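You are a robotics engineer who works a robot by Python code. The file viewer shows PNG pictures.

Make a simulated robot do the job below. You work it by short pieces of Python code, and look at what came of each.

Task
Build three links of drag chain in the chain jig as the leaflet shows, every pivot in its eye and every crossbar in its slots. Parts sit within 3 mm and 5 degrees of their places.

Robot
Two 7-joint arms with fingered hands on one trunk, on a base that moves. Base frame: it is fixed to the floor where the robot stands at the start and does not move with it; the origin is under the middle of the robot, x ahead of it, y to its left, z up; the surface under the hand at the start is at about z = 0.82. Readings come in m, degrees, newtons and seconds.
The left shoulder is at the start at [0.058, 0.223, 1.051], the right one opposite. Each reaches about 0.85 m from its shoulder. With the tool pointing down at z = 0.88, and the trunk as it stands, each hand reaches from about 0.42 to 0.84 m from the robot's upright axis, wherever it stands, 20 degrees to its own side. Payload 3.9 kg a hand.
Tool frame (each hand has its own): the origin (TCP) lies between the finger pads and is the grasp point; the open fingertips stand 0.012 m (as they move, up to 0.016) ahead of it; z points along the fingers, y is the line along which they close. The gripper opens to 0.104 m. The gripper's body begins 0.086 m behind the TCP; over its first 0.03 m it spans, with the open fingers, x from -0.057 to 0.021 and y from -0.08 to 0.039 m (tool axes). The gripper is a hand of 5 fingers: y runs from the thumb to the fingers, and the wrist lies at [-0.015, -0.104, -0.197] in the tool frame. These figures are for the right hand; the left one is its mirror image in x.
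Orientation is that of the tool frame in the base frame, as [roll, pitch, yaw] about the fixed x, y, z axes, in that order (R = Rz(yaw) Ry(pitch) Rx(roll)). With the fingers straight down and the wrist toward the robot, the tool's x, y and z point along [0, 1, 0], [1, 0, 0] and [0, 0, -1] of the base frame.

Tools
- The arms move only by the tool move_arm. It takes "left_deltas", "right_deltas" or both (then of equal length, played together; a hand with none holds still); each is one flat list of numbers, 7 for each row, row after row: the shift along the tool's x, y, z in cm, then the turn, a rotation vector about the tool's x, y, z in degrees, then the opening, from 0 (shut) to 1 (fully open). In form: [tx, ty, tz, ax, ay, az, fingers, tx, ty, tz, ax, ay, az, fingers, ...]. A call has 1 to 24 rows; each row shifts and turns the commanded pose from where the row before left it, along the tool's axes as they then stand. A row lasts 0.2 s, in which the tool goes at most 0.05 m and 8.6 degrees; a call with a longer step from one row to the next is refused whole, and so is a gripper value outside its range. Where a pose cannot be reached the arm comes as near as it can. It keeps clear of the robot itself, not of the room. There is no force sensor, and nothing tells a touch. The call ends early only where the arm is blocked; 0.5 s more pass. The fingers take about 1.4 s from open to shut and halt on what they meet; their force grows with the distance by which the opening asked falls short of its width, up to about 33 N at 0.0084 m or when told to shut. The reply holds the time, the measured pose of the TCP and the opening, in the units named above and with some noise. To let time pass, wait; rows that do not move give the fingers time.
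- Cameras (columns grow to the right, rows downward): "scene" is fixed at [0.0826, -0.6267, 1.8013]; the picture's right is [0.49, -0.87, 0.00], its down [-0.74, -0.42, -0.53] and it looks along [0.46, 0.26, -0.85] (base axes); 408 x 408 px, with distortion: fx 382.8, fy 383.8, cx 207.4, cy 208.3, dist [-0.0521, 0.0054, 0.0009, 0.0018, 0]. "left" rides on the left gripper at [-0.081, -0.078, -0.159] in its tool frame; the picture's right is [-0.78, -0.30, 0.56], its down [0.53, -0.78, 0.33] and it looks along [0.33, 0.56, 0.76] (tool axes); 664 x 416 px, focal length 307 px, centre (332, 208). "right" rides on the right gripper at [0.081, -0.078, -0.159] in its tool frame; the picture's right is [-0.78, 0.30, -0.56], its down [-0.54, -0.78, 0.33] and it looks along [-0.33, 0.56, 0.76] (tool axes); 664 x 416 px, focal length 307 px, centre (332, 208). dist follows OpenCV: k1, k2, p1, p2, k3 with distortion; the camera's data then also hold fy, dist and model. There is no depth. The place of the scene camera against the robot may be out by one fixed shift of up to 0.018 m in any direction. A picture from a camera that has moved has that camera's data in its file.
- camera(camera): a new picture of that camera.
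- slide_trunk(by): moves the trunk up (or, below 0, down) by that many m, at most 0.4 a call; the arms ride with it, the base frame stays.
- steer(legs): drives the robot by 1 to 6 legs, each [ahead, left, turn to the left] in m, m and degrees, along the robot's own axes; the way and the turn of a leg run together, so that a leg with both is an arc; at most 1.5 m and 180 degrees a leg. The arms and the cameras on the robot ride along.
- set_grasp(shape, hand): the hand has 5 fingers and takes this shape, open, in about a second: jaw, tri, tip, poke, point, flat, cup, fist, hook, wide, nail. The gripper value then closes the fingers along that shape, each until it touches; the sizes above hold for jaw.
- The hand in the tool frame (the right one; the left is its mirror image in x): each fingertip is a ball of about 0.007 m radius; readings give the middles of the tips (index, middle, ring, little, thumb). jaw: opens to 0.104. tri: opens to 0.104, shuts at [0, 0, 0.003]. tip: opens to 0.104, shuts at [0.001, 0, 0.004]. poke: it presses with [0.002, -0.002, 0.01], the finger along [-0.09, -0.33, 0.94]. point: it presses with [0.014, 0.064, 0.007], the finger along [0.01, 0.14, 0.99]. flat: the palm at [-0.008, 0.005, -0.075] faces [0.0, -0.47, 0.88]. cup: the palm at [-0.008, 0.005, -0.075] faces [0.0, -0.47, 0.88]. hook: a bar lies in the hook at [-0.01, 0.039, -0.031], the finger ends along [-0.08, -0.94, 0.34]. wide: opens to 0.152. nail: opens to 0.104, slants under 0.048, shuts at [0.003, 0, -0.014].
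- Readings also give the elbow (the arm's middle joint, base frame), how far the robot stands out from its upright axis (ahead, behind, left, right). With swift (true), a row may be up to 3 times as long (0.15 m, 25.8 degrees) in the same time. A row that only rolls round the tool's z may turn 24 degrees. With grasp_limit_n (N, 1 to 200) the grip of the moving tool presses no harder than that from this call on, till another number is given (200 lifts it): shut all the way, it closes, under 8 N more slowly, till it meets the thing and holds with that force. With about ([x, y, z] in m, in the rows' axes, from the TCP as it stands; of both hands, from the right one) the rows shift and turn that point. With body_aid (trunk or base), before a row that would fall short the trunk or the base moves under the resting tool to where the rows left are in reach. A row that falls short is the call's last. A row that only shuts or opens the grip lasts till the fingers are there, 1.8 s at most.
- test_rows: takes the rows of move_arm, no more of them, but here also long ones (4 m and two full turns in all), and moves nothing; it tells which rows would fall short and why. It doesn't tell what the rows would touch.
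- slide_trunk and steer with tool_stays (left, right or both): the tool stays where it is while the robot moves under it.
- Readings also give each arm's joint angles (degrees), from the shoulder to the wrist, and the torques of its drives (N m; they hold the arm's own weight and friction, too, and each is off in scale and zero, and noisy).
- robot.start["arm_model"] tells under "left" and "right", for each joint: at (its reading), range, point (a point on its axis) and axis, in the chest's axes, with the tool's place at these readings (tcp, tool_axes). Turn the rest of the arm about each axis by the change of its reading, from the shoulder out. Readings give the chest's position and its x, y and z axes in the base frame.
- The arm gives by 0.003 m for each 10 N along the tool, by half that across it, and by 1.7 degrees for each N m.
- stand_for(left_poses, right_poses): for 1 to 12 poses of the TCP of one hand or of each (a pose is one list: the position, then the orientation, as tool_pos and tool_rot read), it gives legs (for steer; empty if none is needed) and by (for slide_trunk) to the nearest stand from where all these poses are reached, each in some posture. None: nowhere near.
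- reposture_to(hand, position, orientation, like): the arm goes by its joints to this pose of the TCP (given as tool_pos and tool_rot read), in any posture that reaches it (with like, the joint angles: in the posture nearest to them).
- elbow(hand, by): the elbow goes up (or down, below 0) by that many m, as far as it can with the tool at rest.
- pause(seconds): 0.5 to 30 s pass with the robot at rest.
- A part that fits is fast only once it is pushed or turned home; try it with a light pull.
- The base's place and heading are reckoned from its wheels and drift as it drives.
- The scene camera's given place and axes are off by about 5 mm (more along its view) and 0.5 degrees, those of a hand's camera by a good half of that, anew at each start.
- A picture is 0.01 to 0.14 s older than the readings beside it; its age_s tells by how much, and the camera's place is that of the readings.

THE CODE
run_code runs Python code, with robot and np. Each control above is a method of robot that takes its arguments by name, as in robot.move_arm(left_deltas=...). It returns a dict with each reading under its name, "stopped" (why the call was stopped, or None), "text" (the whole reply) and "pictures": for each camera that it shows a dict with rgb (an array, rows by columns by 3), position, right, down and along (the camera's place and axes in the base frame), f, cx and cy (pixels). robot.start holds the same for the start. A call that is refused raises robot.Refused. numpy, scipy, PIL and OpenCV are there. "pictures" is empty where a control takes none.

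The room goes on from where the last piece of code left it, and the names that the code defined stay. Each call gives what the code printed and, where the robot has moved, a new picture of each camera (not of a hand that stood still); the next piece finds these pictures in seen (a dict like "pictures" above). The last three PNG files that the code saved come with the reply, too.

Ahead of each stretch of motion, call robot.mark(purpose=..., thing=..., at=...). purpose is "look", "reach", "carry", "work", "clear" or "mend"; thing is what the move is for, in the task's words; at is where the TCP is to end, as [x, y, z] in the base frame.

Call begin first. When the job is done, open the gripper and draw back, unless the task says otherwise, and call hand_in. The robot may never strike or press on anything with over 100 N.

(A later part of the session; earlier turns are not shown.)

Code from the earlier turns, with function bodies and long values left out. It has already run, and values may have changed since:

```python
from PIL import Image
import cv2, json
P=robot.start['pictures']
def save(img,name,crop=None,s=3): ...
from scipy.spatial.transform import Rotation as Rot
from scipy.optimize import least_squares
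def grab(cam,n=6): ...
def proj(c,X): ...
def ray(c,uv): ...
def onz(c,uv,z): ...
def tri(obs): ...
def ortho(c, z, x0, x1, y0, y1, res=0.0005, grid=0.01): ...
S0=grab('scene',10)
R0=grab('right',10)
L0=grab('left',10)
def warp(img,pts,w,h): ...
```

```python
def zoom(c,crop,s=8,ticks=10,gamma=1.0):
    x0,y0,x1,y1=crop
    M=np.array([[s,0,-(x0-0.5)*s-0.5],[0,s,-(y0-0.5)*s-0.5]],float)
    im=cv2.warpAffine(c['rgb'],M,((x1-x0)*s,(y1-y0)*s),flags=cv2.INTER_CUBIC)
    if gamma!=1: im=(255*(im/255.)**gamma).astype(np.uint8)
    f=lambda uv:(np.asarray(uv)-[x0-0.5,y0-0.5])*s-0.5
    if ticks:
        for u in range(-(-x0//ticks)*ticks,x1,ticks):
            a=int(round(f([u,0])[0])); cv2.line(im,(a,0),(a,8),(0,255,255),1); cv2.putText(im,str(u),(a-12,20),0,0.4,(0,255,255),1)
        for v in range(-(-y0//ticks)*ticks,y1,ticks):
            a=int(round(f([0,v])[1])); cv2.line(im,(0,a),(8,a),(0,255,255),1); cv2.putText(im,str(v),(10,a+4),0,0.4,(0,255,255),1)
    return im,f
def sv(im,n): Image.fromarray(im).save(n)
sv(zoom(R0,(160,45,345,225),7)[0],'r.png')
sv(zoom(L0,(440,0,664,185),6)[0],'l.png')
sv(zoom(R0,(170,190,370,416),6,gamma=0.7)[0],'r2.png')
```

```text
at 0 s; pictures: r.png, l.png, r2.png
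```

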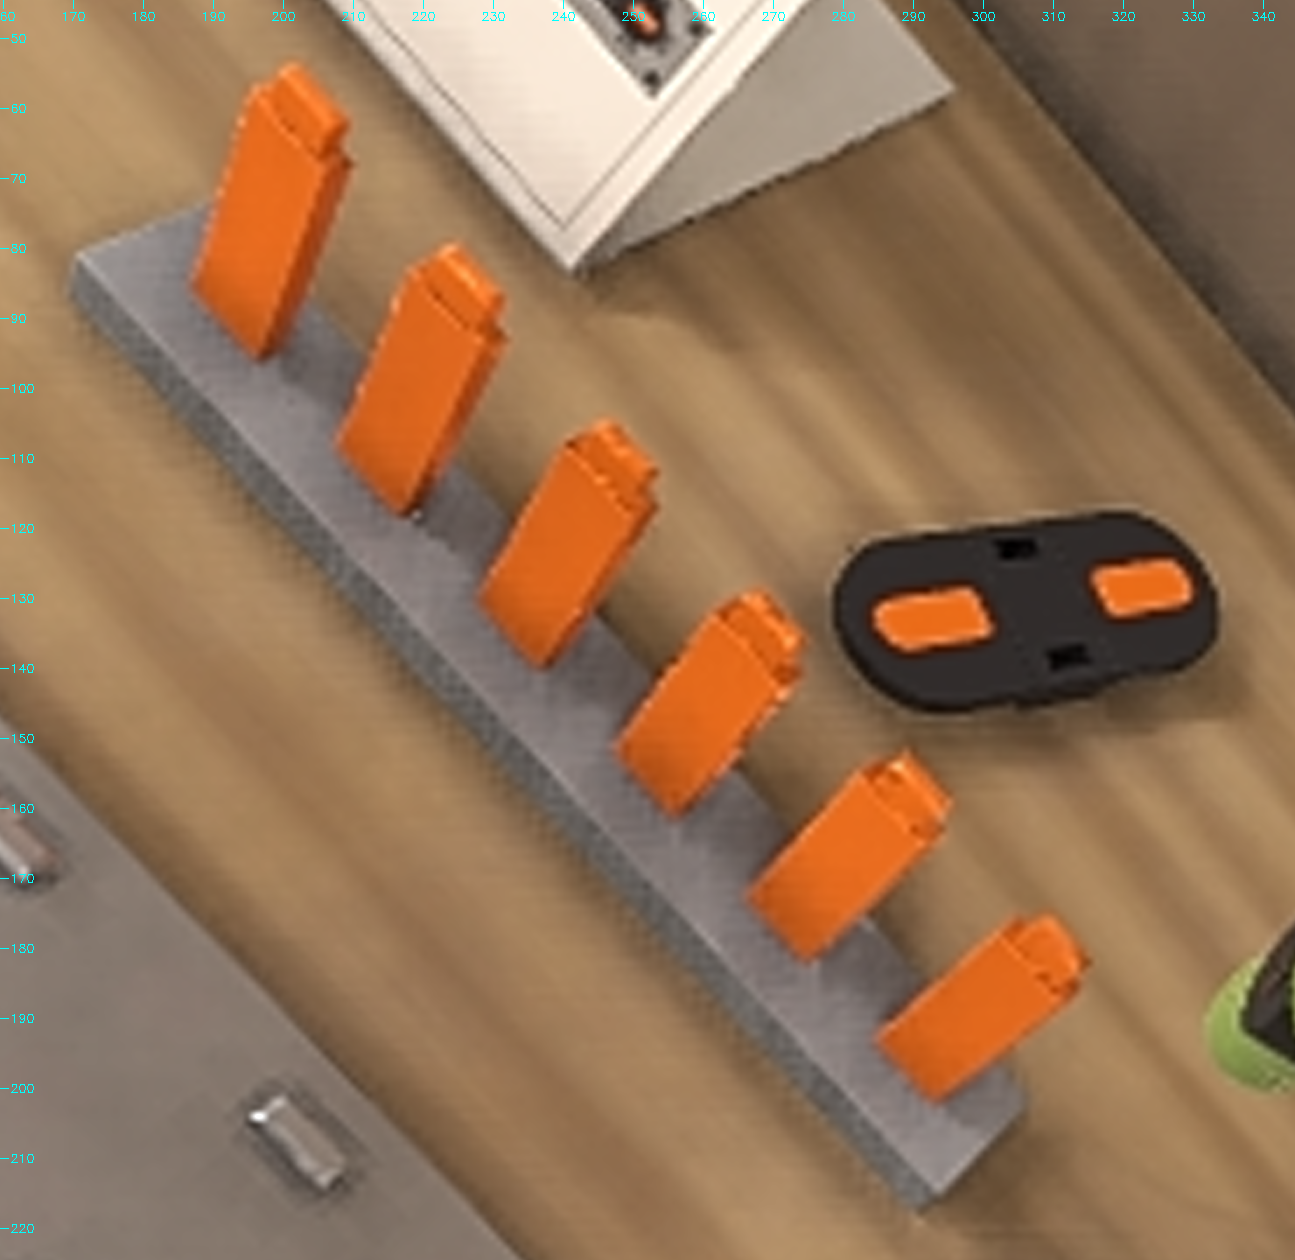

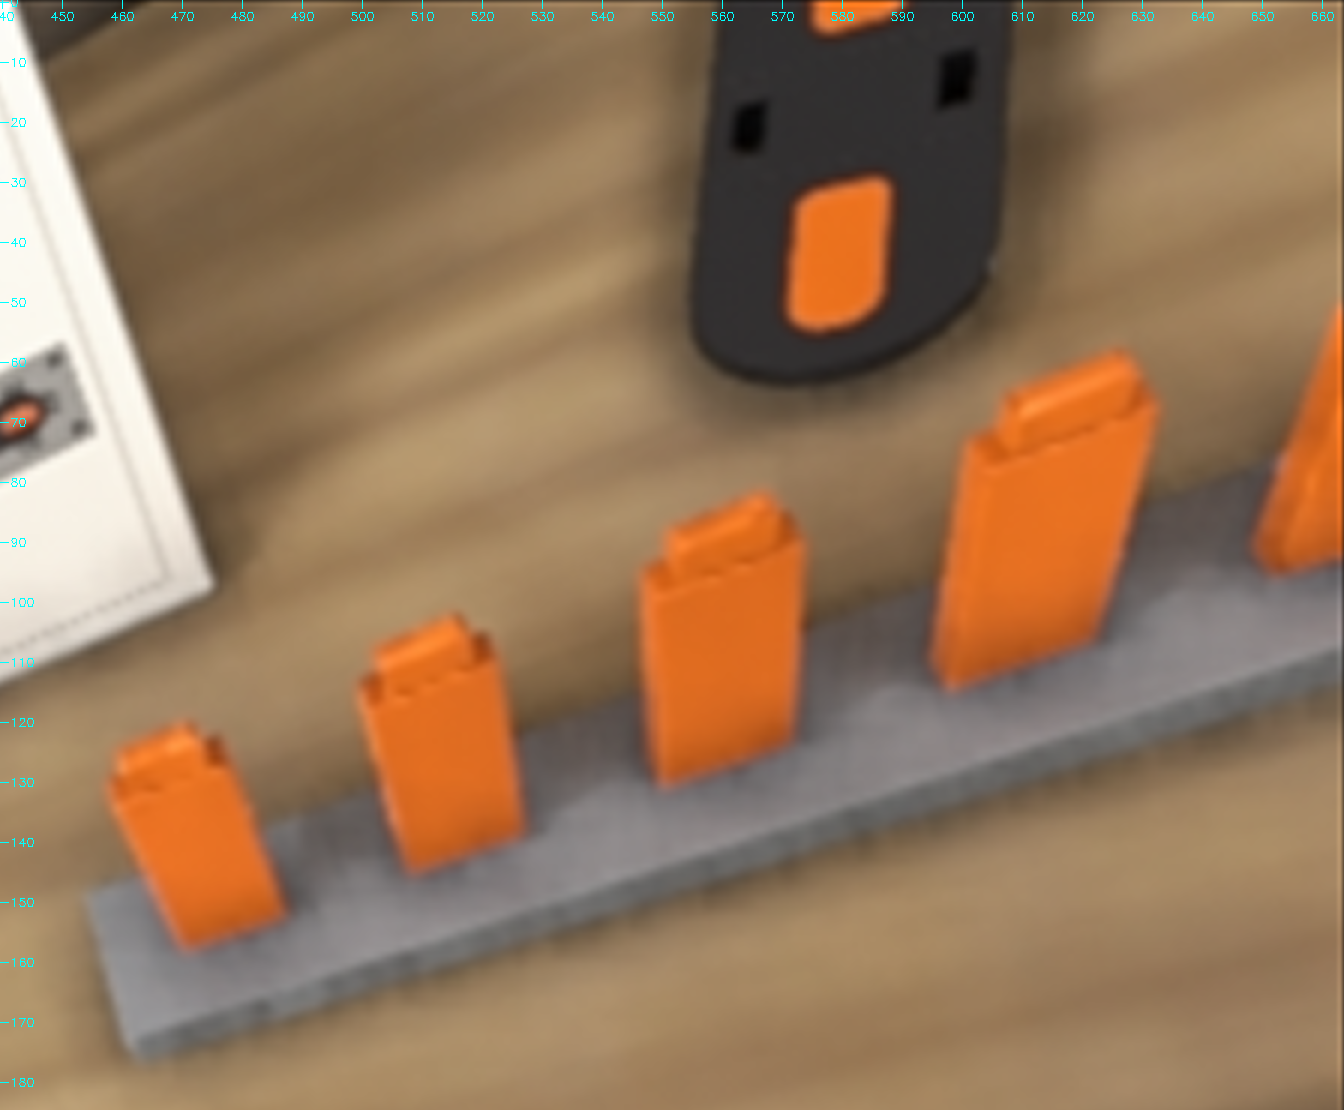

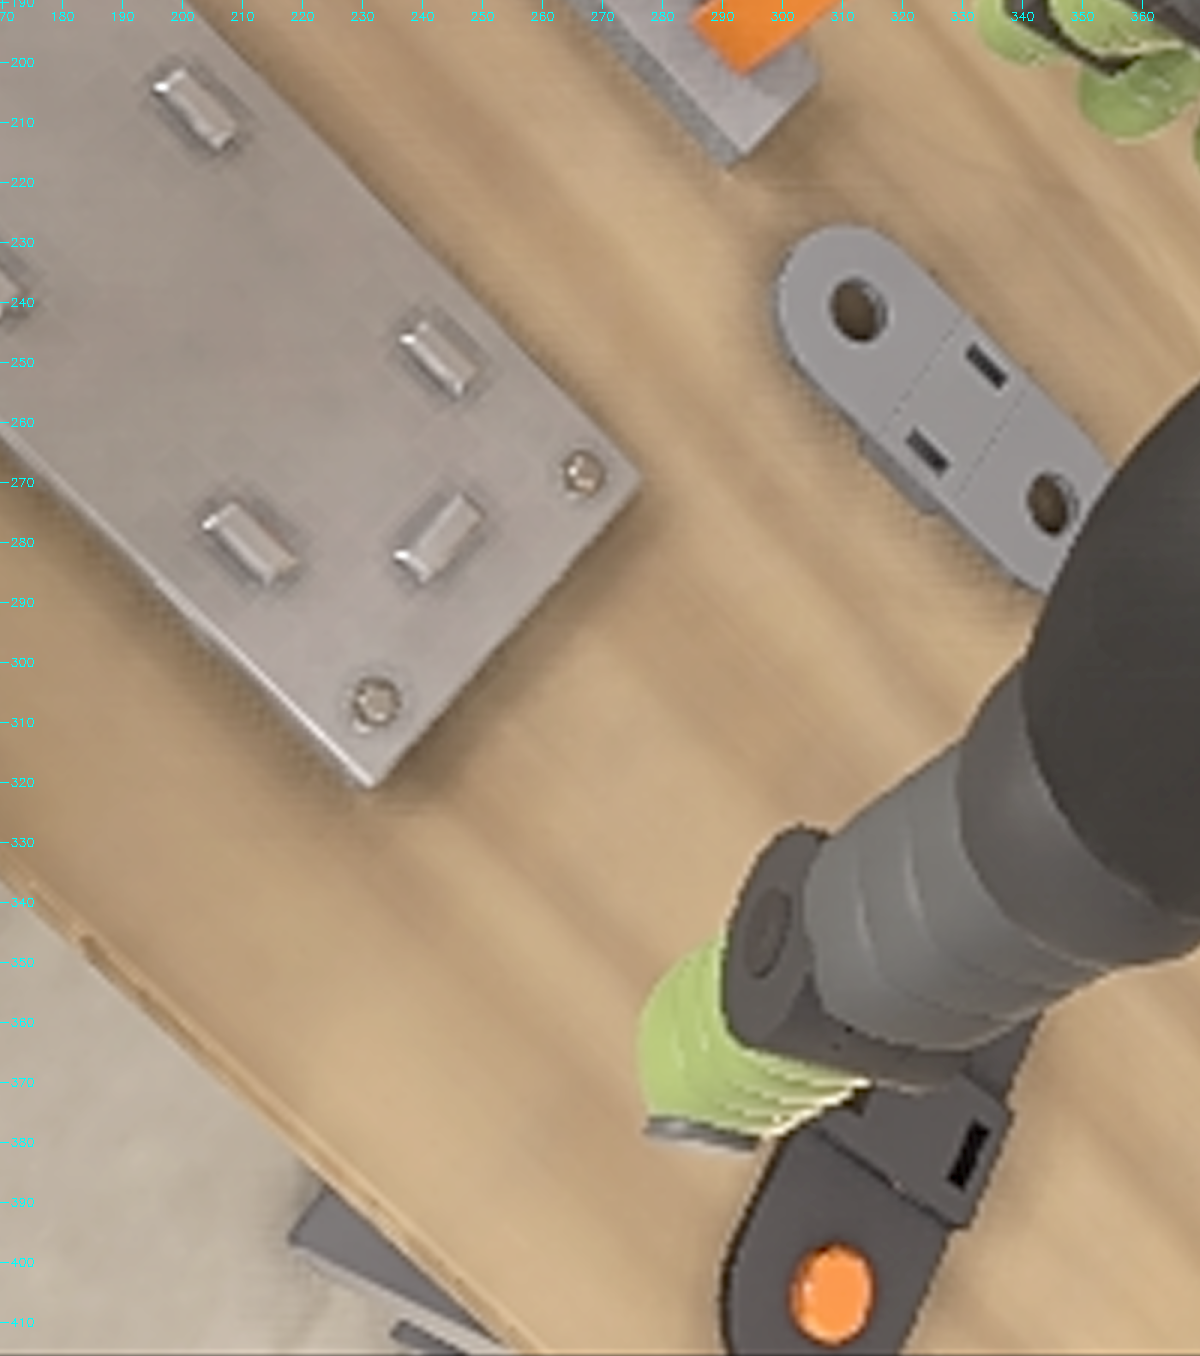

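```python
sv(zoom(R0,(0,70,180,250),6)[0],'r.png')
sv(zoom(L0,(430,200,664,335),6)[0],'l.png')
sv(zoom(S0,(50,110,260,300),6)[0],'s.png')
def rot(yaw): return [180,0,yaw]
poses={'A':[0.34,-0.62,0.83]+rot(-10),'B':[0.51,-0.68,0.83]+rot(-22),'I':[0.535,-0.55,0.83]+rot(75),
'JL':[0.501,-0.167,0.83]+rot(73),'JR':[0.449,-0.343,0.83]+rot(73),'JLt':[0.501,-0.167,0.95]+rot(73),'JRt':[0.449,-0.343,0.95]+rot(73),
'X1':[0.675,-0.19,0.89]+rot(73),'X6':[0.60,-0.43,0.89]+rot(73),'C':[0.77,-0.41,0.83]+rot(-37),'C2':[0.77,-0.41,0.83]+rot(143),'D':[0.71,-0.74,0.83]+rot(73),'U':[0.64,0.14,0.83]+rot(168),'U2':[0.64,0.14,0.83]+rot(-12)}
for k,p in poses.items():
    r=robot.stand_for(right_poses=[p]); r2=robot.stand_for(left_poses=[p]); print(k,'R',r['text'].replace('\n',' '),'| L',r2['text'].replace('\n',' '))
print(robot.stand_for(right_poses=[poses[k] for k in ['A','B','I','JL','JR','JLt','JRt','X1','X6','C','D']])['text'])
print(robot.stand_for(right_poses=[poses[k] for k in ['A','B','I','JL','JR','JLt','JRt','X1','X6']])['text'])
```

```text
A R legs: [] by: 0.0 | L legs: [[0.075, -0.3, 0.0]] by: 0.0
B R legs: [[0.075, -0.075, 0.0]] by: 0.0 | L legs: [[0.15, -0.45, 0.0]] by: 0.0
I R legs: [] by: 0.0 | L legs: [[0.15, -0.3, 0.0]] by: 0.0
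JL R legs: [] by: 0.0 | L legs: [] by: 0.0
JR R legs: [] by: 0.0 | L legs: [[0.0, -0.15, 0.0]] by: 0.0
JLt R legs: [] by: 0.0 | L legs: [] by: 0.0
JRt R legs: [] by: 0.0 | L legs: [[0.0, -0.15, 0.0]] by: 0.0
X1 R legs: [] by: -0.1 | L legs: [[0.075, -0.15, 0.0]] by: 0.0
X6 R legs: [] by: 0.0 | L legs: [[0.15, -0.225, 0.0]] by: 0.0
C R legs: [[0.225, 0.0, 0.0]] by: -0.1 | L legs: [[0.225, -0.3, 0.0], [0.0, 0.0, -30.0]] by: 0.0
C2 R legs: [[0.225, -0.075, 0.0]] by: 0.0 | L legs: [[0.225, -0.375, 0.0], [0.0, 0.0, -15.0]] by: 0.0
D R legs: [[0.15, -0.15, 0.0]] by: -0.1 | L legs: [[0.15, -0.45, 0.0], [0.0, 0.0, -30.0]] by: 0.0
U R legs: [[0.15, 0.0, 0.0]] by: 0.0 | L legs: [[0.075, 0.0, 0.0]] by: 0.0
U2 R legs: [[0.225, 0.15, 0.0]] by: 0.0 | L legs: [[0.075, 0.0, 0.0]] by: -0.1
legs: None
by: None
legs: [[0.0, -0.075, 0.0]]
by: -0.1
at 0 s; pictures: scene, r.png, l.png, s.png
```

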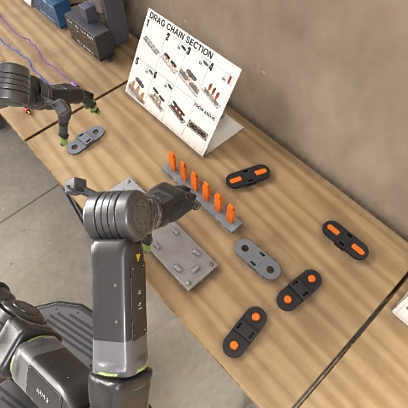

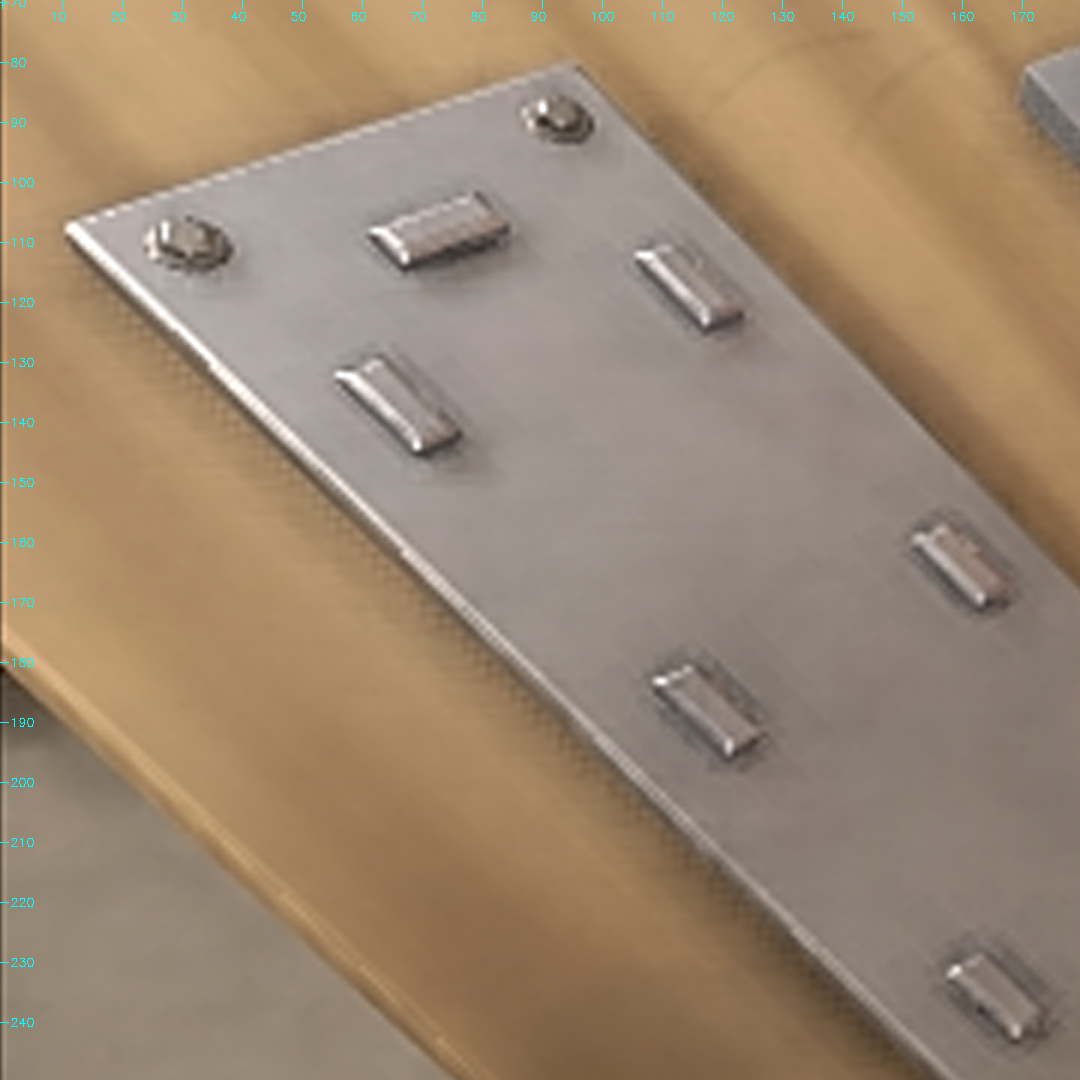

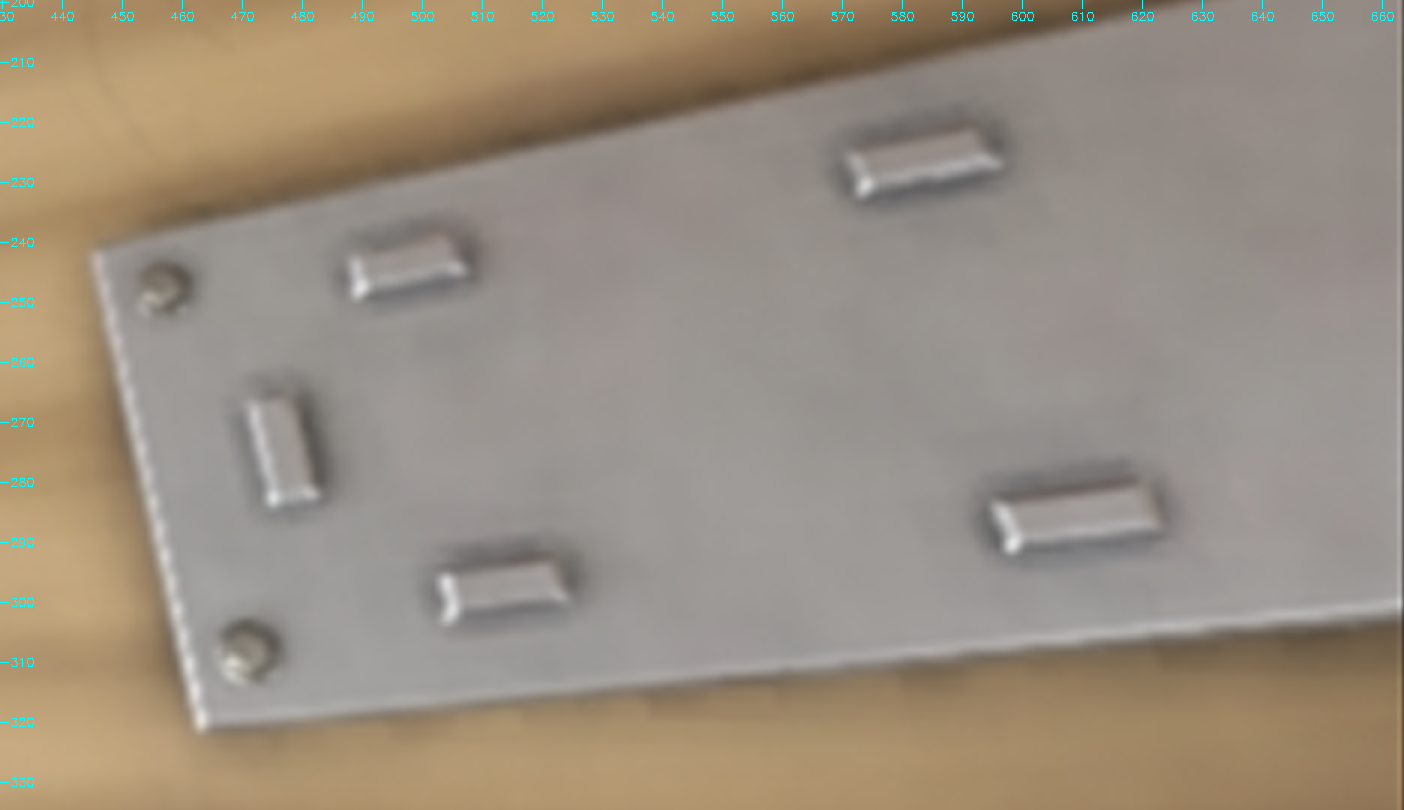

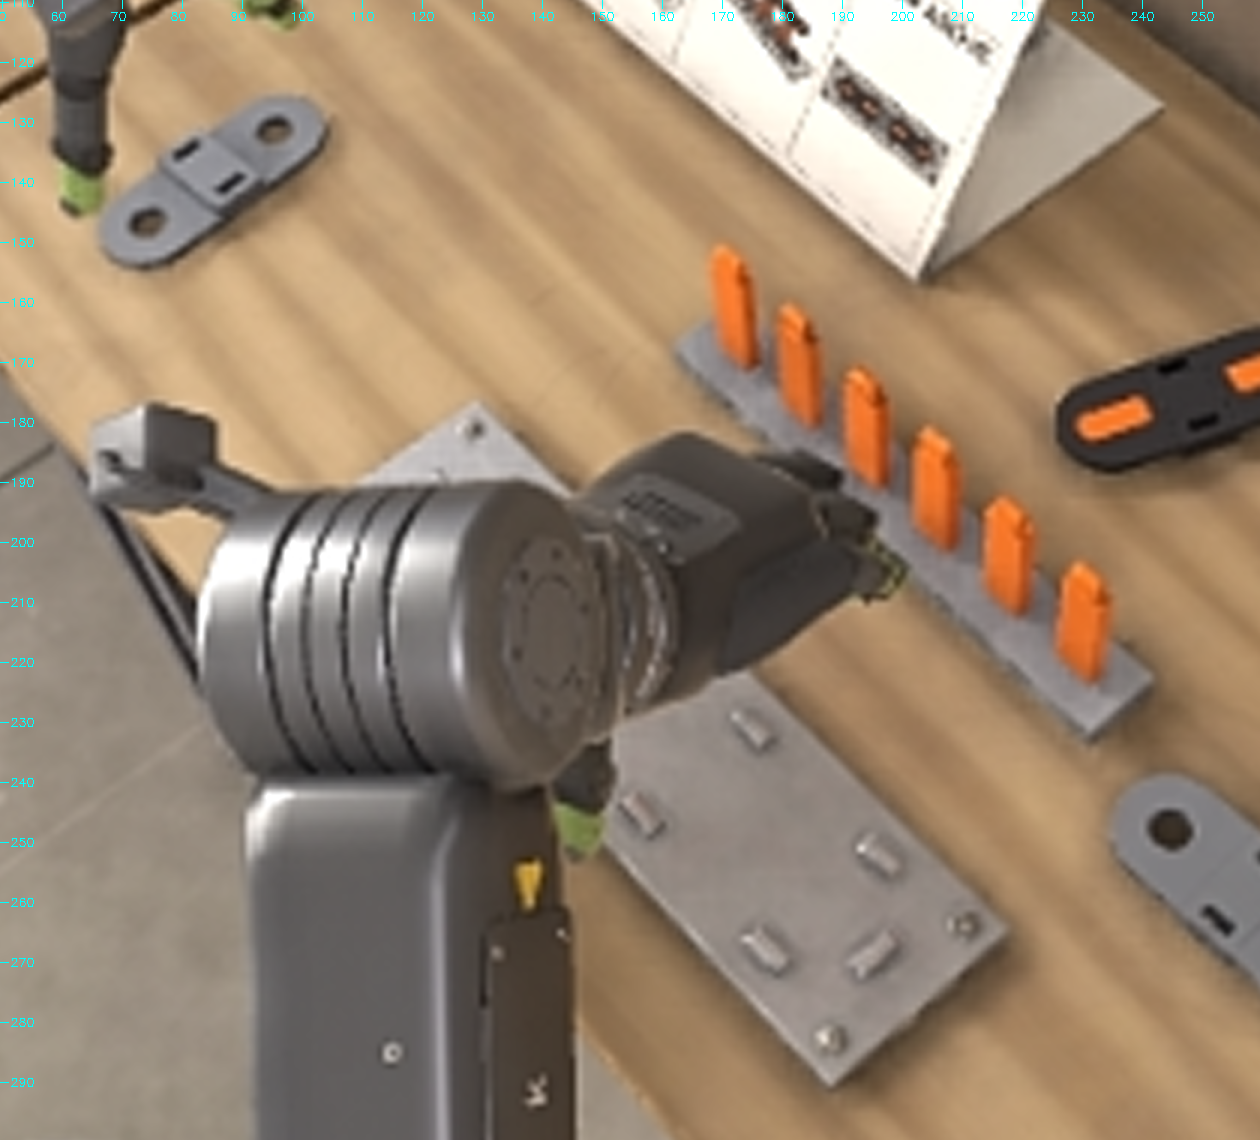

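```python
obs={
'cFL':{'R':(95.7,80.2),'L':(445.3,241.3),'S':(129,176.6)},
'cNL':{'R':(10.6,107.5),'L':(462.8,320.8)},
'cFR':{'R':(276.3,269.5),'S':(217.8,264.6)},
'cNR':{'R':(231.3,320.3),'S':(188.2,290)},
'gL':{'R':(72.5,107.5),'L':(476.5,274)},
'g1F':{'R':(114.5,116.8),'L':(497.2,243.5)},
'g1N':{'R':(65.7,137),'L':(513,297)},
'g2F':{'R':(159.8,163.5),'L':(583,225.5)},
'g2N':{'R':(117.3,187.8),'L':(608.7,284.3)},
'g3F':{'R':(202,207.8),'S':(175,230.6)},
'g3N':{'R':(165.8,235.6),'S':(156.2,244.8)},
'g4F':{'R':(242.6,249.3),'S':(196,251.8)},
'g4N':{'R':(211.4,280),'S':(177,267.6)},
'gR':{'R':(242.6,279.3),'S':(195,268.4)},
'rackNL':{'R':(170.5,81),'L':(461.5,173),'S':(162.3,167.3)},
'rackNR':{'R':(293,215),'S':(231.3,231.7)},
'rackFR':{'R':(305.8,200.8),'S':(241.7,222.5)},
'leaf':{'R':(241,83),'L':(475.3,97.5),'S':(202.7,156.3)},
'eye1':{'R':(312.8,241.3),'S':(244.5,248)},
'eye2':{'R':(345,273.6),'S':(270,269)},
'pinA':{'R':(308.5,405.2),'S':(233.6,344.6)},
'Cs1':{'R':(304.6,122.8),'L':(564.4,20.6),'S':(244.9,170.7)},
'Cs2':{'R':(312,138.2),'L':(599,12.8),'S':(250.2,179.9)},
'U':{'L':(316.5,255.3),'S':(95.4,131.2)},
'x1':{'R':(204.6,58),'L':(465.3,123),'S':(171.3,151.8)},
'x2':{'R':(227,84),'L':(509.2,106.2),'S':(182.3,161.8)},
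'x3':{'R':(249.2,108.7),'L':(559.2,86.5),'S':(193.8,172)},
'x4':{'R':(270.5,133),'L':(617.3,63.3),'S':(205.4,182.4)},
}
def adj(c,p):
    q=dict(c);R=Rot.from_rotvec(p[3:6]).as_matrix();q['position']=c['position']+p[:3]
    for k in('right','down','along'): q[k]=R@c[k]
    return q
C0={'R':R0,'L':L0,'S':S0}; names=list(obs)
X0=np.array([tri([(C0[k],uv) for k,uv in obs[n].items()])[0] for n in names])
def res(p):
    cs={k:adj(C0[k],p[6*i:6*i+6]) for i,k in enumerate('RLS')}; X=p[18:].reshape(-1,3); r=[]
    for n,x in zip(names,X):
        for k,uv in obs[n].items(): r+=list((proj(cs[k],x)-uv)/0.4)
    r+=list(p[:18]/np.array(([.002]*3+[.004]*3)*2+[.012]*3+[.007]*3))
    zz=[X[names.index(n),2] for n in names if n[0]=='g']; r+=list((zz-np.mean(zz))/0.0003)
    zz=[X[names.index(n),2] for n in names if n[0]=='c']; r+=list((zz-np.mean(zz))/0.0003)
    return np.array(r)
s=least_squares(res,np.r_[np.zeros(18),X0.ravel()]);print(s.cost,np.round(s.x[:18].reshape(3,6),4))
for n,x in zip(names,s.x[18:].reshape(-1,3)): print(n,np.round(x,4))
pS=s.x[12:18].copy(); Sc=adj(S0,pS)
for n,uvs,z in [('A',[(233.6,344.6),(255.4,316.5)],.83),('B',[(287.2,298.8),(311.2,278)],.83),('I',[(244.5,248),(270,269)],.83),('U',[(73.8,146.6),(95.4,131.2)],.824),('C',[(235.3,179.4),(260.3,171.2)],.83),('D',[(333,229.3),(357.5,249)],.83)]:
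    a,b=[onz(Sc,uv,z) for uv in uvs]; print(n,np.round((a+b)/2,4),np.linalg.norm(a-b).round(4),np.degrees(np.arctan2(*(b-a)[1::-1])).round(1))
```

```text
18.392945367177035 [[ 0.0001 -0.0001  0.0017 -0.0005 -0.0009 -0.0016]
 [-0.0002  0.0005 -0.0012  0.0034  0.0008 -0.0026]
 [ 0.0046 -0.0136 -0.0157 -0.0067 -0.0023  0.01  ]]
cFL [ 0.5838 -0.0813  0.8238]
cNL [ 0.4803 -0.0486  0.8237]
cFR [ 0.4639 -0.4632  0.8237]
cNR [ 0.3624 -0.4312  0.8237]
gL [ 0.5222 -0.0943  0.8313]
g1F [ 0.5446 -0.1365  0.8313]
g1N [ 0.4801 -0.1161  0.8313]
g2F [ 0.5177 -0.2229  0.8313]
g2N [ 0.4534 -0.2028  0.8313]
g3F [ 0.49   -0.3087  0.8313]
g3N [ 0.4259 -0.2891  0.8313]
g4F [ 0.4634 -0.3949  0.8313]
g4N [ 0.3991 -0.3755  0.8313]
gR [ 0.421  -0.417   0.8313]
rackNL [ 0.6595 -0.1526  0.8314]
rackNR [ 0.5695 -0.4482  0.8282]
rackFR [ 0.6118 -0.4598  0.8282]
leaf [ 0.7673 -0.2369  0.8216]
eye1 [ 0.5428 -0.504   0.8302]
eye2 [ 0.521  -0.5916  0.8296]
pinA [ 0.2987 -0.5988  0.8271]
Cs1 [ 0.7784 -0.3845  0.8325]
Cs2 [ 0.7553 -0.4143  0.8313]
U [0.6752 0.1269 0.8303]
x1 [ 0.6729 -0.1871  0.9124]
x2 [ 0.6575 -0.2347  0.9118]
x3 [ 0.6426 -0.2824  0.9119]
x4 [ 0.627  -0.3301  0.9128]
A [ 0.3424 -0.6067  0.83  ] 0.0891 -9.9
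B [ 0.5102 -0.6814  0.83  ] 0.09 -21.1
I [ 0.5311 -0.5479  0.83  ] 0.09 -103.5
U [0.6342 0.1414 0.824 ] 0.0915 -12.0
C [ 0.7687 -0.4001  0.83  ] 0.0857 -38.1
D [ 0.7087 -0.7373  0.83  ] 0.0851 -106.8
at 0 s; pictures: none, as the robot has not moved
```

```python
AM=robot.start['arm_model']
def fk(side,q):
    m=AM[side]; R=np.eye(3); t=np.zeros(3); pts=[];ax=[]
    for i in range(7):
        a=np.array(m['axis'][i]);a=a/np.linalg.norm(a);p=np.array(m['point'][i])
        pts.append(R@p+t); ax.append(R@a)
        Ri=Rot.from_rotvec(a*np.radians(q[i]-m['at'][i])).as_matrix()
        t=R@(p-Ri@p)+t; R=R@Ri
    return R@np.array(m['tcp'])+t, R@np.array(m['tool_axes']).T, np.array(pts),np.array(ax)
def RT(rpy): return Rot.from_euler('xyz',rpy,degrees=True).as_matrix()
def ik(side,pos,R,chest,q0,it=60):
    cp,cR=chest; p=cR.T@(np.array(pos)-cp); Rt=cR.T@R; rg=np.array(AM[side]['range']); q=np.array(q0,float)
    for k in range(it):
        x,Rx,pts,ax=fk(side,q); e=np.r_[p-x,0.3*Rot.from_matrix(Rt@Rx.T).as_rotvec()]
        if np.linalg.norm(e)<3e-4: break
        J=np.r_[np.cross(ax,x-pts).T,0.3*ax.T]
        for _ in range(2):
            dq=np.degrees(J.T@np.linalg.solve(J@J.T+1e-4*np.eye(6),e))
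            bad=((q>=rg[:,1]-1e-6)&(dq>0))|((q<=rg[:,0]+1e-6)&(dq<0))
            if not bad.any(): break
            J[:,bad]=0
        dq*=min(1,20/max(abs(dq).max(),1e-9)); q=np.clip(q+dq,rg[:,0],rg[:,1])
    return q,np.linalg.norm(e)
ch0=(np.array(robot.start['chest position']),np.array(robot.start['chest axes']).T)
print(ch0[1]@fk('right',AM['right']['at'])[0]+ch0[0])
for uv in [(45,304),(70,303),(90,308)]: print('base',[np.round(onz(Sc,uv,z),3) for z in (0.15,0.3)])
for uv in [(0,316),(15,320),(36,350),(40,385)]: print('baseR',[np.round(onz(R0,uv,z),3) for z in (0.15,0.3)])
print(tri([(Sc,(70,302)),(R0,(36,352))]))
for uv in [(25,142),(160,300),(257,406)]: print('edge',np.round(onz(Sc,uv,0.82),3))
for uv in [(0,174),(255,414)]: print('edge',np.round(onz(R0,uv,0.82),3))
for uv in [(240,112),(405,240)]: print('wall',np.round(onz(Sc,uv,0.82),3))
JC=np.array([0.4716,-0.2557,0.824]); JA=-17.4
def jig(u,v,z=0):
    a=np.radians(JA); return JC+u*np.array([np.sin(a),-np.cos(a),0])+v*np.array([np.cos(a),np.sin(a),0])+[0,0,z]
T={'A':([0.342,-0.607,0.83],-10),'B':([0.51,-0.681,0.83],-21),'I':([0.531,-0.548,0.83],76.5),'JL':(jig(-.09,0,.01),72.6),'JR':(jig(.09,0,.01),72.6),'JLt':(jig(-.09,0,.15),72.6),'JRt':(jig(.09,0,.15),72.6),
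'X1':([0.673,-0.187,0.89],72.6),'X6':([0.596,-0.426,0.89],72.6),'C':([0.769,-0.40,0.83],-38),'C2':([0.769,-0.40,0.83],142),'D':([0.709,-0.737,0.83],73),'U':([0.634,0.141,0.83],168),'U2':([0.634,0.141,0.83],-12)}
seeds={'right':[[30,50,0,70,90,-70,30],AM['right']['at'],[60,20,40,60,30,-60,0]],'left':[AM['left']['at'],[30,50,0,70,90,-70,30],[60,20,-40,60,30,-60,0]]}
def reach(side,st,dz,keys):
    Rz=RT([0,0,st[2]]); ch=(Rz@ch0[0]+[st[0],st[1],dz],Rz@ch0[1]); out=[]
    for k in keys:
        p,y=T[k]; best=min([ik(side,p,RT([180,0,y]),ch,q) for q in seeds[side]],key=lambda a:a[1]); out.append((k,round(best[1],3),np.round(best[0]).astype(int).tolist()))
    return out
for o in reach('right',(0,0,0),0,T): print(o)
```

```text
[ 0.36006011 -0.38478738  1.14973185]
base [array([0.182, 0.225, 0.15 ]), array([0.173, 0.146, 0.3  ])]
base [array([0.242, 0.132, 0.15 ]), array([0.228, 0.062, 0.3  ])]
base [array([0.27 , 0.042, 0.15 ]), array([ 0.253, -0.021,  0.3  ])]
baseR [array([ 0.252, -0.056,  0.15 ]), array([ 0.256, -0.088,  0.3  ])]
baseR [array([ 0.255, -0.088,  0.15 ]), array([ 0.259, -0.116,  0.3  ])]
baseR [array([ 0.211, -0.171,  0.15 ]), array([ 0.22 , -0.188,  0.3  ])]
baseR [array([ 0.146, -0.229,  0.15 ]), array([ 0.164, -0.239,  0.3  ])]
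(array([ 0.21422851, -0.23977447,  0.8966057 ]), [array([17.66, -9.91]), array([-67.72,  43.66])])
edge [0.525 0.313 0.82 ]
edge [ 0.304 -0.381  0.82 ]
edge [ 0.207 -0.709  0.82 ]
edge [ 0.401 -0.097  0.82 ]
edge [ 0.265 -0.521  0.82 ]
wall [ 1.009 -0.249  0.82 ]
wall [ 0.799 -0.89   0.82 ]
('A', np.float64(0.0), [39, 21, 40, 109, -37, -115, 30])
('B', np.float64(0.0), [-58, 129, 29, 47, 94, -76, 104])
('I', np.float64(0.0), [44, 33, 26, 87, 23, -96, -13])
('JL', np.float64(0.0), [62, 35, -48, 121, 30, -112, 69])
('JR', np.float64(0.0), [29, 30, 7, 130, 22, -114, 25])
('JLt', np.float64(0.0), [-26, 147, 47, 117, 88, -65, 93])
('JRt', np.float64(0.0), [66, 63, -22, 126, 61, -112, 54])
('X1', np.float64(0.0), [81, 24, -51, 78, 33, -94, 51])
('X6', np.float64(0.0), [58, 22, 11, 90, 9, -104, 1])
('C', np.float64(0.134), [90, -1, 36, 22, -63, -108, 108])
('C2', np.float64(0.081), [96, 23, -33, 5, 68, -78, -77])
('D', np.float64(0.101), [-66, 133, 18, 27, 164, -32, -25])
('U', np.float64(0.0), [86, -22, -16, 22, 40, -76, -53])
('U2', np.float64(0.111), [95, -23, -76, 29, 55, -114, 150])
at 0 s; pictures: none, as the robot has not moved
```

```python
def rel(st,p,yaw):
    x0=np.array([0.0055,0.0024,0]); q=RT([0,0,-st[2]])@(np.array(p)-[st[0],st[1],0])+x0
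    return [float(a) for a in q]+[180,0,float(yaw-st[2])]
T['JC']=(jig(0,0,.09),72.6);T['JCt']=(jig(0,0,.14),72.6)
import time
t0=time.time()
for st in [(0.0,-0.1,-17),(0.0,-0.25,-17),(0.04,-0.25,-17),(0.08,-0.25,-17),(0.04,-0.25,0),(0.08,-0.15,-17),(0.04,-0.3,0),(0.04,-0.3,10)]:
    out=[]
    for side,keys in (('right',['A','B','I','JL','JR','JLt','JRt','X1','X6','C','C2','D']),('left',['U','JC','JL','C','C2'])):
        for k in keys:
            r=robot.stand_for(**{side+'_poses':[rel(st,*T[k])]})
            out.append(side[0]+k+':'+(str(r['by']) if r['legs']==[] else 'X'))
    print(st,' '.join(out))
print(time.time()-t0)
```

```text
(0.0, -0.1, -17) rA:0.0 rB:X rI:0.0 rJL:0.0 rJR:0.0 rJLt:0.1 rJRt:0.0 rX1:X rX6:-0.1 rC:X rC2:X rD:X lU:0.0 lJC:0.0 lJL:0.0 lC:X lC2:X
(0.0, -0.25, -17) rA:0.0 rB:X rI:0.0 rJL:X rJR:0.0 rJLt:X rJRt:0.0 rX1:X rX6:X rC:X rC2:X rD:X lU:0.0 lJC:0.0 lJL:0.0 lC:X lC2:X
(0.04, -0.25, -17) rA:0.0 rB:-0.1 rI:0.0 rJL:0.0 rJR:0.0 rJLt:X rJRt:0.0 rX1:X rX6:0.0 rC:X rC2:X rD:X lU:0.0 lJC:0.0 lJL:0.0 lC:X lC2:X
(0.08, -0.25, -17) rA:0.0 rB:0.0 rI:0.0 rJL:0.0 rJR:0.0 rJLt:0.1 rJRt:0.0 rX1:X rX6:0.1 rC:X rC2:X rD:X lU:0.0 lJC:0.0 lJL:0.1 lC:X lC2:X
(0.04, -0.25, 0) rA:0.0 rB:0.0 rI:0.0 rJL:0.0 rJR:0.0 rJLt:0.1 rJRt:0.0 rX1:X rX6:0.0 rC:X rC2:X rD:X lU:-0.1 lJC:0.0 lJL:0.0 lC:X lC2:X
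(0.08, -0.15, -17) rA:0.0 rB:0.0 rI:0.0 rJL:0.0 rJR:0.0 rJLt:0.0 rJRt:0.0 rX1:X rX6:0.0 rC:X rC2:X rD:X lU:0.0 lJC:0.0 lJL:0.0 lC:X lC2:X
(0.04, -0.3, 0) rA:0.0 rB:0.0 rI:0.0 rJL:0.0 rJR:0.0 rJLt:0.1 rJRt:0.0 rX1:X rX6:0.0 rC:X rC2:X rD:X lU:-0.1 lJC:0.0 lJL:0.0 lC:X lC2:X
(0.04, -0.3, 10) rA:0.1 rB:0.0 rI:0.0 rJL:0.0 rJR:0.0 rJLt:0.1 rJRt:0.0 rX1:X rX6:0.0 rC:X rC2:X rD:-0.1 lU:X lJC:0.0 lJL:0.0 lC:X lC2:X
33.792481422424316
at 0 s; pictures: scene
```

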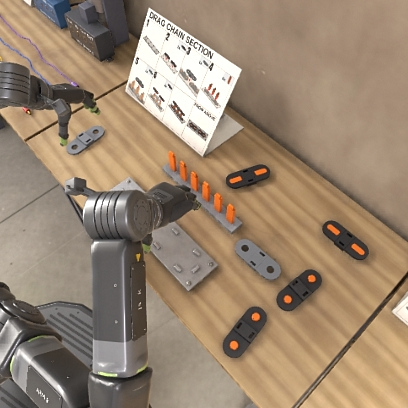

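```python
def ikm(side,pos,R,chest,q0,it=40):
    # IK with a null-space push away from the limits; returns q, err, margin
    cp,cR=chest; p=cR.T@(np.array(pos)-cp); Rt=cR.T@R; rg=np.array(AM[side]['range']).copy(); rg[1,0]=5; rg[3,0]=15; q=np.array(q0,float)
    for k in range(it):
        x,Rx,pts,ax=fk(side,q); e=np.r_[p-x,0.3*Rot.from_matrix(Rt@Rx.T).as_rotvec()]
        J=np.r_[np.cross(ax,x-pts).T,0.3*ax.T]; Jp=J.T@np.linalg.inv(J@J.T+1e-4*np.eye(6))
        g=np.exp(-(q-rg[:,0])/15)-np.exp(-(rg[:,1]-q)/15); g=g/max(np.linalg.norm(g),0.05)*(8 if k<it-6 else 0)
        dq=np.degrees(Jp@e)+(np.eye(7)-Jp@J)@g
        dq*=min(1,20/max(abs(dq).max(),1e-9)); q=q+dq
    return q,np.linalg.norm(e),min((q-rg[:,0]).min(),(rg[:,1]-q).min())
t0=time.time()
for st in [(0.0,-0.1,0),(0.04,-0.12,0),(0.04,-0.12,-17),(0.08,-0.2,-17),(0.08,-0.2,0),(0.08,-0.3,-17),(0.08,-0.3,0)]:
  for dz in (0,-0.1):
    Rz=RT([0,0,st[2]]); ch=(Rz@(ch0[0]-[.0055,.0024,0])+[st[0],st[1],dz],Rz@ch0[1]); out=[]
    for side,keys in (('right',['A','B','I','JL','JR','JRt','X1','X6','C','C2','D']),('left',['U','JC','JL','C2'])):
        for k in keys:
            q,e,m=ikm(side,T[k][0],RT([180,0,T[k][1]]),ch,[40,55,0,90,60,-80,30],it=26)
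            out.append(side[0]+k+':'+('%d'%m if e<0.002 else 'X'))
    print(st,dz,' '.join(out))
print(time.time()-t0)
```

```text
(0.0, -0.1, 0) 0 rA:-2 rB:-3 rI:42 rJL:6 rJR:11 rJRt:7 rX1:9 rX6:31 rC:X rC2:X rD:X lU:-3 lJC:-8 lJL:7 lC2:X
(0.0, -0.1, 0) -0.1 rA:-16 rB:-10 rI:34 rJL:5 rJR:8 rJRt:3 rX1:7 rX6:23 rC:X rC2:X rD:X lU:-10 lJC:-9 lJL:7 lC2:X
(0.04, -0.12, 0) 0 rA:-5 rB:-8 rI:31 rJL:-1 rJR:3 rJRt:3 rX1:11 rX6:26 rC:X rC2:X rD:X lU:-9 lJC:-4 lJL:11 lC2:X
(0.04, -0.12, 0) -0.1 rA:-16 rB:-17 rI:31 rJL:0 rJR:4 rJRt:0 rX1:9 rX6:19 rC:X rC2:X rD:X lU:-16 lJC:-5 lJL:11 lC2:X
(0.04, -0.12, -17) 0 rA:-18 rB:-3 rI:45 rJL:-2 rJR:14 rJRt:16 rX1:-15 rX6:27 rC:X rC2:X rD:X lU:-15 lJC:13 lJL:15 lC2:X
(0.04, -0.12, -17) -0.1 rA:-28 rB:-10 rI:37 rJL:-2 rJR:15 rJRt:15 rX1:-18 rX6:25 rC:X rC2:X rD:X lU:-24 lJC:14 lJL:16 lC2:X
(0.08, -0.2, -17) 0 rA:-34 rB:-18 rI:30 rJL:-16 rJR:0 rJRt:11 rX1:-23 rX6:22 rC:X rC2:X rD:19 lU:-8 lJC:7 lJL:1 lC2:X
(0.08, -0.2, -17) -0.1 rA:-49 rB:-25 rI:29 rJL:-16 rJR:8 rJRt:13 rX1:-25 rX6:21 rC:X rC2:X rD:15 lU:-18 lJC:13 lJL:4 lC2:X
(0.08, -0.2, 0) 0 rA:-20 rB:-21 rI:16 rJL:-10 rJR:-10 rJRt:-2 rX1:1 rX6:16 rC:X rC2:22 rD:48 lU:-9 lJC:8 lJL:14 lC2:X
(0.08, -0.2, 0) -0.1 rA:-33 rB:-30 rI:18 rJL:-8 rJR:-4 rJRt:-1 rX1:0 rX6:12 rC:X rC2:21 rD:40 lU:-16 lJC:9 lJL:17 lC2:X
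(0.08, -0.3, -17) 0 rA:-51 rB:-28 rI:26 rJL:-33 rJR:-6 rJRt:-1 rX1:-46 rX6:7 rC:X rC2:X rD:22 lU:7 lJC:-2 lJL:-4 lC2:-13
(0.08, -0.3, -17) -0.1 rA:-67 rB:-36 rI:24 rJL:-35 rJR:-2 rJRt:0 rX1:X rX6:6 rC:X rC2:X rD:21 lU:-4 lJC:6 lJL:-1 lC2:-14
(0.08, -0.3, 0) 0 rA:-59 rB:-35 rI:12 rJL:-17 rJR:-19 rJRt:-10 rX1:-17 rX6:10 rC:X rC2:13 rD:47 lU:1 lJC:9 lJL:8 lC2:X
(0.08, -0.3, 0) -0.1 rA:-81 rB:-45 rI:12 rJL:-17 rJR:-15 rJRt:-3 rX1:-19 rX6:8 rC:X rC2:12 rD:37 lU:-6 lJC:17 lJL:10 lC2:X
5.986988067626953
at 0 s; pictures: none, as the robot has not moved
```

```python
T['A2']=(T['A'][0],170);T['B2']=(T['B'][0],159)
t0=time.time()
def best(side,p,yaw,ch):
    rs=[ikm(side,p,RT([180,0,yaw]),ch,q0,it=26) for q0 in ([40,55,0,90,60,-80,30],[0,110,30,80,100,-70,30])]
    rs=[r for r in rs if r[1]<0.002]
    return max(rs,key=lambda r:r[2]) if rs else None
for st in [(0,0,0),(0.0,-0.1,0),(0.04,-0.12,0),(0.04,-0.12,-10),(0.08,-0.2,0),(0.1,-0.15,0)]:
  for dz in (0,0.1):
    Rz=RT([0,0,st[2]]); ch=(Rz@(ch0[0]-[.0055,.0024,0])+[st[0],st[1],dz],Rz@ch0[1]); out=[]
    for side,keys in (('right',['A','A2','B','B2','I','JL','JR','JRt','X1','X6','C2','D']),('left',['U','U2','JC'])):
        for k in keys:
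            r=best(side,*T[k],ch)
            out.append(side[0]+k+':'+('%d(%d)'%(r[2],r[0][3]) if r else 'X'))
    print(st,dz,' '.join(out))
print(time.time()-t0)
```

```text
(0, 0, 0) 0 rA:7(108) rA2:21(60) rB:12(45) rB2:X rI:53(86) rJL:12(119) rJR:14(129) rJRt:19(124) rX1:23(76) rX6:38(89) rC2:X rD:X lU:-4(56) lU2:9(29) lJC:-26(68)
(0, 0, 0) 0.1 rA:21(103) rA2:20(54) rB:22(37) rB2:X rI:62(81) rJL:19(115) rJR:19(124) rJRt:14(129) rX1:23(75) rX6:49(88) rC2:X rD:X lU:-2(50) lU2:-2(12) lJC:-26(69)
(0.0, -0.1, 0) 0 rA:0(121) rA2:21(87) rB:14(68) rB2:-6(8) rI:42(101) rJL:6(112) rJR:11(132) rJRt:15(128) rX1:9(69) rX6:31(96) rC2:X rD:X lU:-3(65) lU2:-1(13) lJC:-8(91)
(0.0, -0.1, 0) 0.1 rA:7(117) rA2:34(83) rB:7(63) rB2:X rI:46(97) rJL:12(108) rJR:15(128) rJRt:11(132) rX1:9(68) rX6:40(95) rC2:X rD:X lU:6(60) lU2:X lJC:-7(92)
(0.04, -0.12, 0) 0 rA:-5(131) rA2:18(98) rB:19(82) rB2:15(49) rI:31(112) rJL:-1(118) rJR:3(140) rJRt:8(135) rX1:11(79) rX6:26(107) rC2:X rD:X lU:-8(79) lU2:16(46) lJC:-4(102)
(0.04, -0.12, 0) 0.1 rA:1(126) rA2:29(94) rB:9(78) rB2:22(42) rI:36(107) rJL:5(113) rJR:8(135) rJRt:3(140) rX1:10(78) rX6:34(106) rC2:X rD:X lU:0(75) lU2:22(38) lJC:-4(103)
(0.04, -0.12, -10) 0 rA:19(124) rA2:28(93) rB:6(72) rB2:13(34) rI:39(104) rJL:5(109) rJR:10(132) rJRt:10(127) rX1:-4(66) rX6:31(97) rC2:X rD:X lU:4(90) lU2:18(61) lJC:6(110)
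(0.04, -0.12, -10) 0.1 rA:16(119) rA2:35(89) rB:3(67) rB2:8(23) rI:43(100) rJL:4(105) rJR:16(127) rJRt:9(132) rX1:-4(65) rX6:36(96) rC2:X rD:X lU:0(86) lU2:25(55) lJC:6(111)
(0.08, -0.2, 0) 0 rA:-12(145) rA2:21(119) rB:19(101) rB2:30(81) rI:16(127) rJL:-10(113) rJR:-1(144) rJRt:2(138) rX1:1(80) rX6:16(117) rC2:22(49) rD:48(63) lU:3(92) lU2:12(52) lJC:8(121)
(0.08, -0.2, 0) 0.1 rA:-10(139) rA2:29(114) rB:13(97) rB2:39(76) rI:21(122) rJL:-2(109) rJR:0(138) rJRt:0(144) rX1:0(79) rX6:22(116) rC2:18(43) rD:43(58) lU:1(87) lU2:19(46) lJC:8(122)
(0.1, -0.15, 0) 0 rA:-14(144) rA2:15(112) rB:25(100) rB2:25(73) rI:17(126) rJL:-13(124) rJR:-7(151) rJRt:0(144) rX1:11(92) rX6:19(121) rC2:30(55) rD:43(58) lU:0(97) lU2:19(67) lJC:-1(116)
(0.1, -0.15, 0) 0.1 rA:-4(138) rA2:25(107) rB:17(96) rB2:35(69) rI:21(122) rJL:-4(120) rJR:-1(145) rJRt:-7(151) rX1:10(91) rX6:23(120) rC2:26(49) rD:37(52) lU:-3(92) lU2:26(62) lJC:-1(117)
9.838770866394043
at 0 s; pictures: none, as the robot has not moved
```

```python
from scipy.spatial.transform import Slerp
def orth(R):
    U,S,Vt=np.linalg.svd(R); return U@Vt
CMD={s:(np.array(robot.start[s+'_tool_pos']),RT(robot.start[s+'_tool_rot'])) for s in('left','right')}
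GR={'left':1.0,'right':1.0}
def camR(c): return np.array([c['right'],c['down'],c['along']]).T
for s,c in (('right',R0),('left',L0)):
    p,R=CMD[s]; print(s,R.T@(c['position']-p),(R.T@camR(c)).T)
pp=np.array([np.r_[q['position'],q['along']] for q in [robot.camera(camera='right')['pictures']['right'] for i in range(10)]]);print(pp.std(0))
def D(yaw): return RT([180,0,yaw])
def plan(side,wps,v=0.04,w=8.0,sm=3,start=None):
    # wps: (pos,R,grip[,speed]); returns poses, rounded at the corners
    p0,R0_=start or CMD[side]; P=[np.array(p0)];Q=[R0_];G=[GR[side]];s=[0]
    for wp in wps:
        p,R,g=wp[:3]; vv=wp[3] if len(wp)>3 else v
        c=max(np.linalg.norm(np.array(p)-P[-1])/vv,np.degrees(Rot.from_matrix(Q[-1].T@R).magnitude())/w,1e-3)
        P.append(np.array(p,float));Q.append(R);G.append(G[-1] if g is None else g);s.append(s[-1]+c)
    n=max(1,int(np.ceil(s[-1]-1e-6))); t=np.clip(np.linspace(0,s[-1],n+1),0,s[-1])
    X=np.array([np.interp(t,s,np.array(P)[:,i]) for i in range(3)]).T; Rs=Slerp(s,Rot.from_matrix(np.array(Q)))(t); g=np.interp(t,s,G)
    out=[]
    for k in range(1,n+sm):
        ii=np.clip(np.arange(k-sm+1,k+1),0,n); out.append((X[ii].mean(0),Rs[ii].mean().as_matrix(),float(g[ii].mean())))
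    return out
def rows(side,ps,start=None):
    p,R=start or CMD[side]; o=[]
    for q,Q,g in ps:
        o+=list(100*R.T@(q-p))+list(Rot.from_matrix(R.T@Q).as_rotvec(degrees=True))+[min(1,max(0,g))]; p,R=q,Q
    return [float(a) for a in o]
LAST={}
def show(r,sides=('right',)):
    global LAST
    LAST=r
    print('t',r.get('t'),'stopped',r['stopped'])
    for s in sides:
        print(s,r[s+'_tool_pos'],r[s+'_tool_rot'],'err mm',np.round(1000*(np.array(r[s+'_tool_pos'])-CMD[s][0]),1),'deg',np.round(Rot.from_matrix(RT(r[s+'_tool_rot'])@CMD[s][1].T).as_rotvec(degrees=True),1),'gap',r[s+'_finger_gap'])
        print('  q',r[s+'_joint angles'],'tq',r[s+'_joint torques']);print('  tips',r[s+'_fingertips'])
def pad(pl):
    n=max(len(v) for v in pl.values()); return {s:v+[v[-1]]*(n-len(v)) for s,v in pl.items()}
def test(**pl):
    pl=pad(pl); r=robot.test_rows(**{s+'_deltas':rows(s,v) for s,v in pl.items()}); print(len(list(pl.values())[0]),'rows:',r['text']); return r
def go(kw={},quiet=False,**pl):
    pl=pad(pl); r=robot.move_arm(**{s+'_deltas':rows(s,v) for s,v in pl.items()},**kw)
    for s,v in pl.items(): CMD[s]=(v[-1][0],v[-1][1]); GR[s]=v[-1][2]
    if not quiet or r['stopped']: show(r,list(pl))
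    if r['stopped']: print(r['text'])
    return r
pl_=plan('left',[([0.52,0.16,1.08],D(30),1)],v=0.025,w=6)
for yaw in (-10,170):
    pr=plan('right',[([0.342,-0.607,0.95],D(yaw),0.8),([0.342,-0.607,0.84],D(yaw),0.8)])
    test(right=pr,left=pl_)
```

```text
right [ 0.07934008 -0.07841421 -0.15812515] [[-0.7757966   0.29665458 -0.55689828]
 [-0.53563263 -0.77613622  0.33273151]
 [-0.3335226   0.55642487  0.76102171]]
left [-0.08012429 -0.07815119 -0.15776825] [[-0.77662829 -0.29479173  0.55672825]
 [ 0.53377944 -0.77728001  0.33303949]
 [ 0.33455645  0.55581798  0.7610114 ]]
[5.55111512e-17 5.55111512e-17 2.22044605e-16 1.11022302e-16
 5.55111512e-17 0.00000000e+00]
18 rows: every row is in reach
left fingertips at the last pose, as now bent (base frame): [[0.542, 0.109, 1.078], [0.557, 0.117, 1.077], [0.573, 0.124, 1.081], [0.584, 0.134, 1.1], [0.489, 0.213, 1.078]]
right fingertips at the last pose, as now bent (base frame): [[0.338, -0.666, 0.838], [0.321, -0.664, 0.837], [0.304, -0.661, 0.841], [0.29, -0.656, 0.86], [0.352, -0.549, 0.839]]
15 rows: every row is in reach
left fingertips at the last pose, as now bent (base frame): [[0.542, 0.109, 1.078], [0.557, 0.117, 1.077], [0.573, 0.124, 1.081], [0.584, 0.134, 1.1], [0.489, 0.213, 1.078]]
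right fingertips at the last pose, as now bent (base frame): [[0.346, -0.55, 0.837], [0.363, -0.552, 0.836], [0.38, -0.555, 0.84], [0.394, -0.559, 0.859], [0.332, -0.666, 0.839]]
at 0 s; pictures: scene
```

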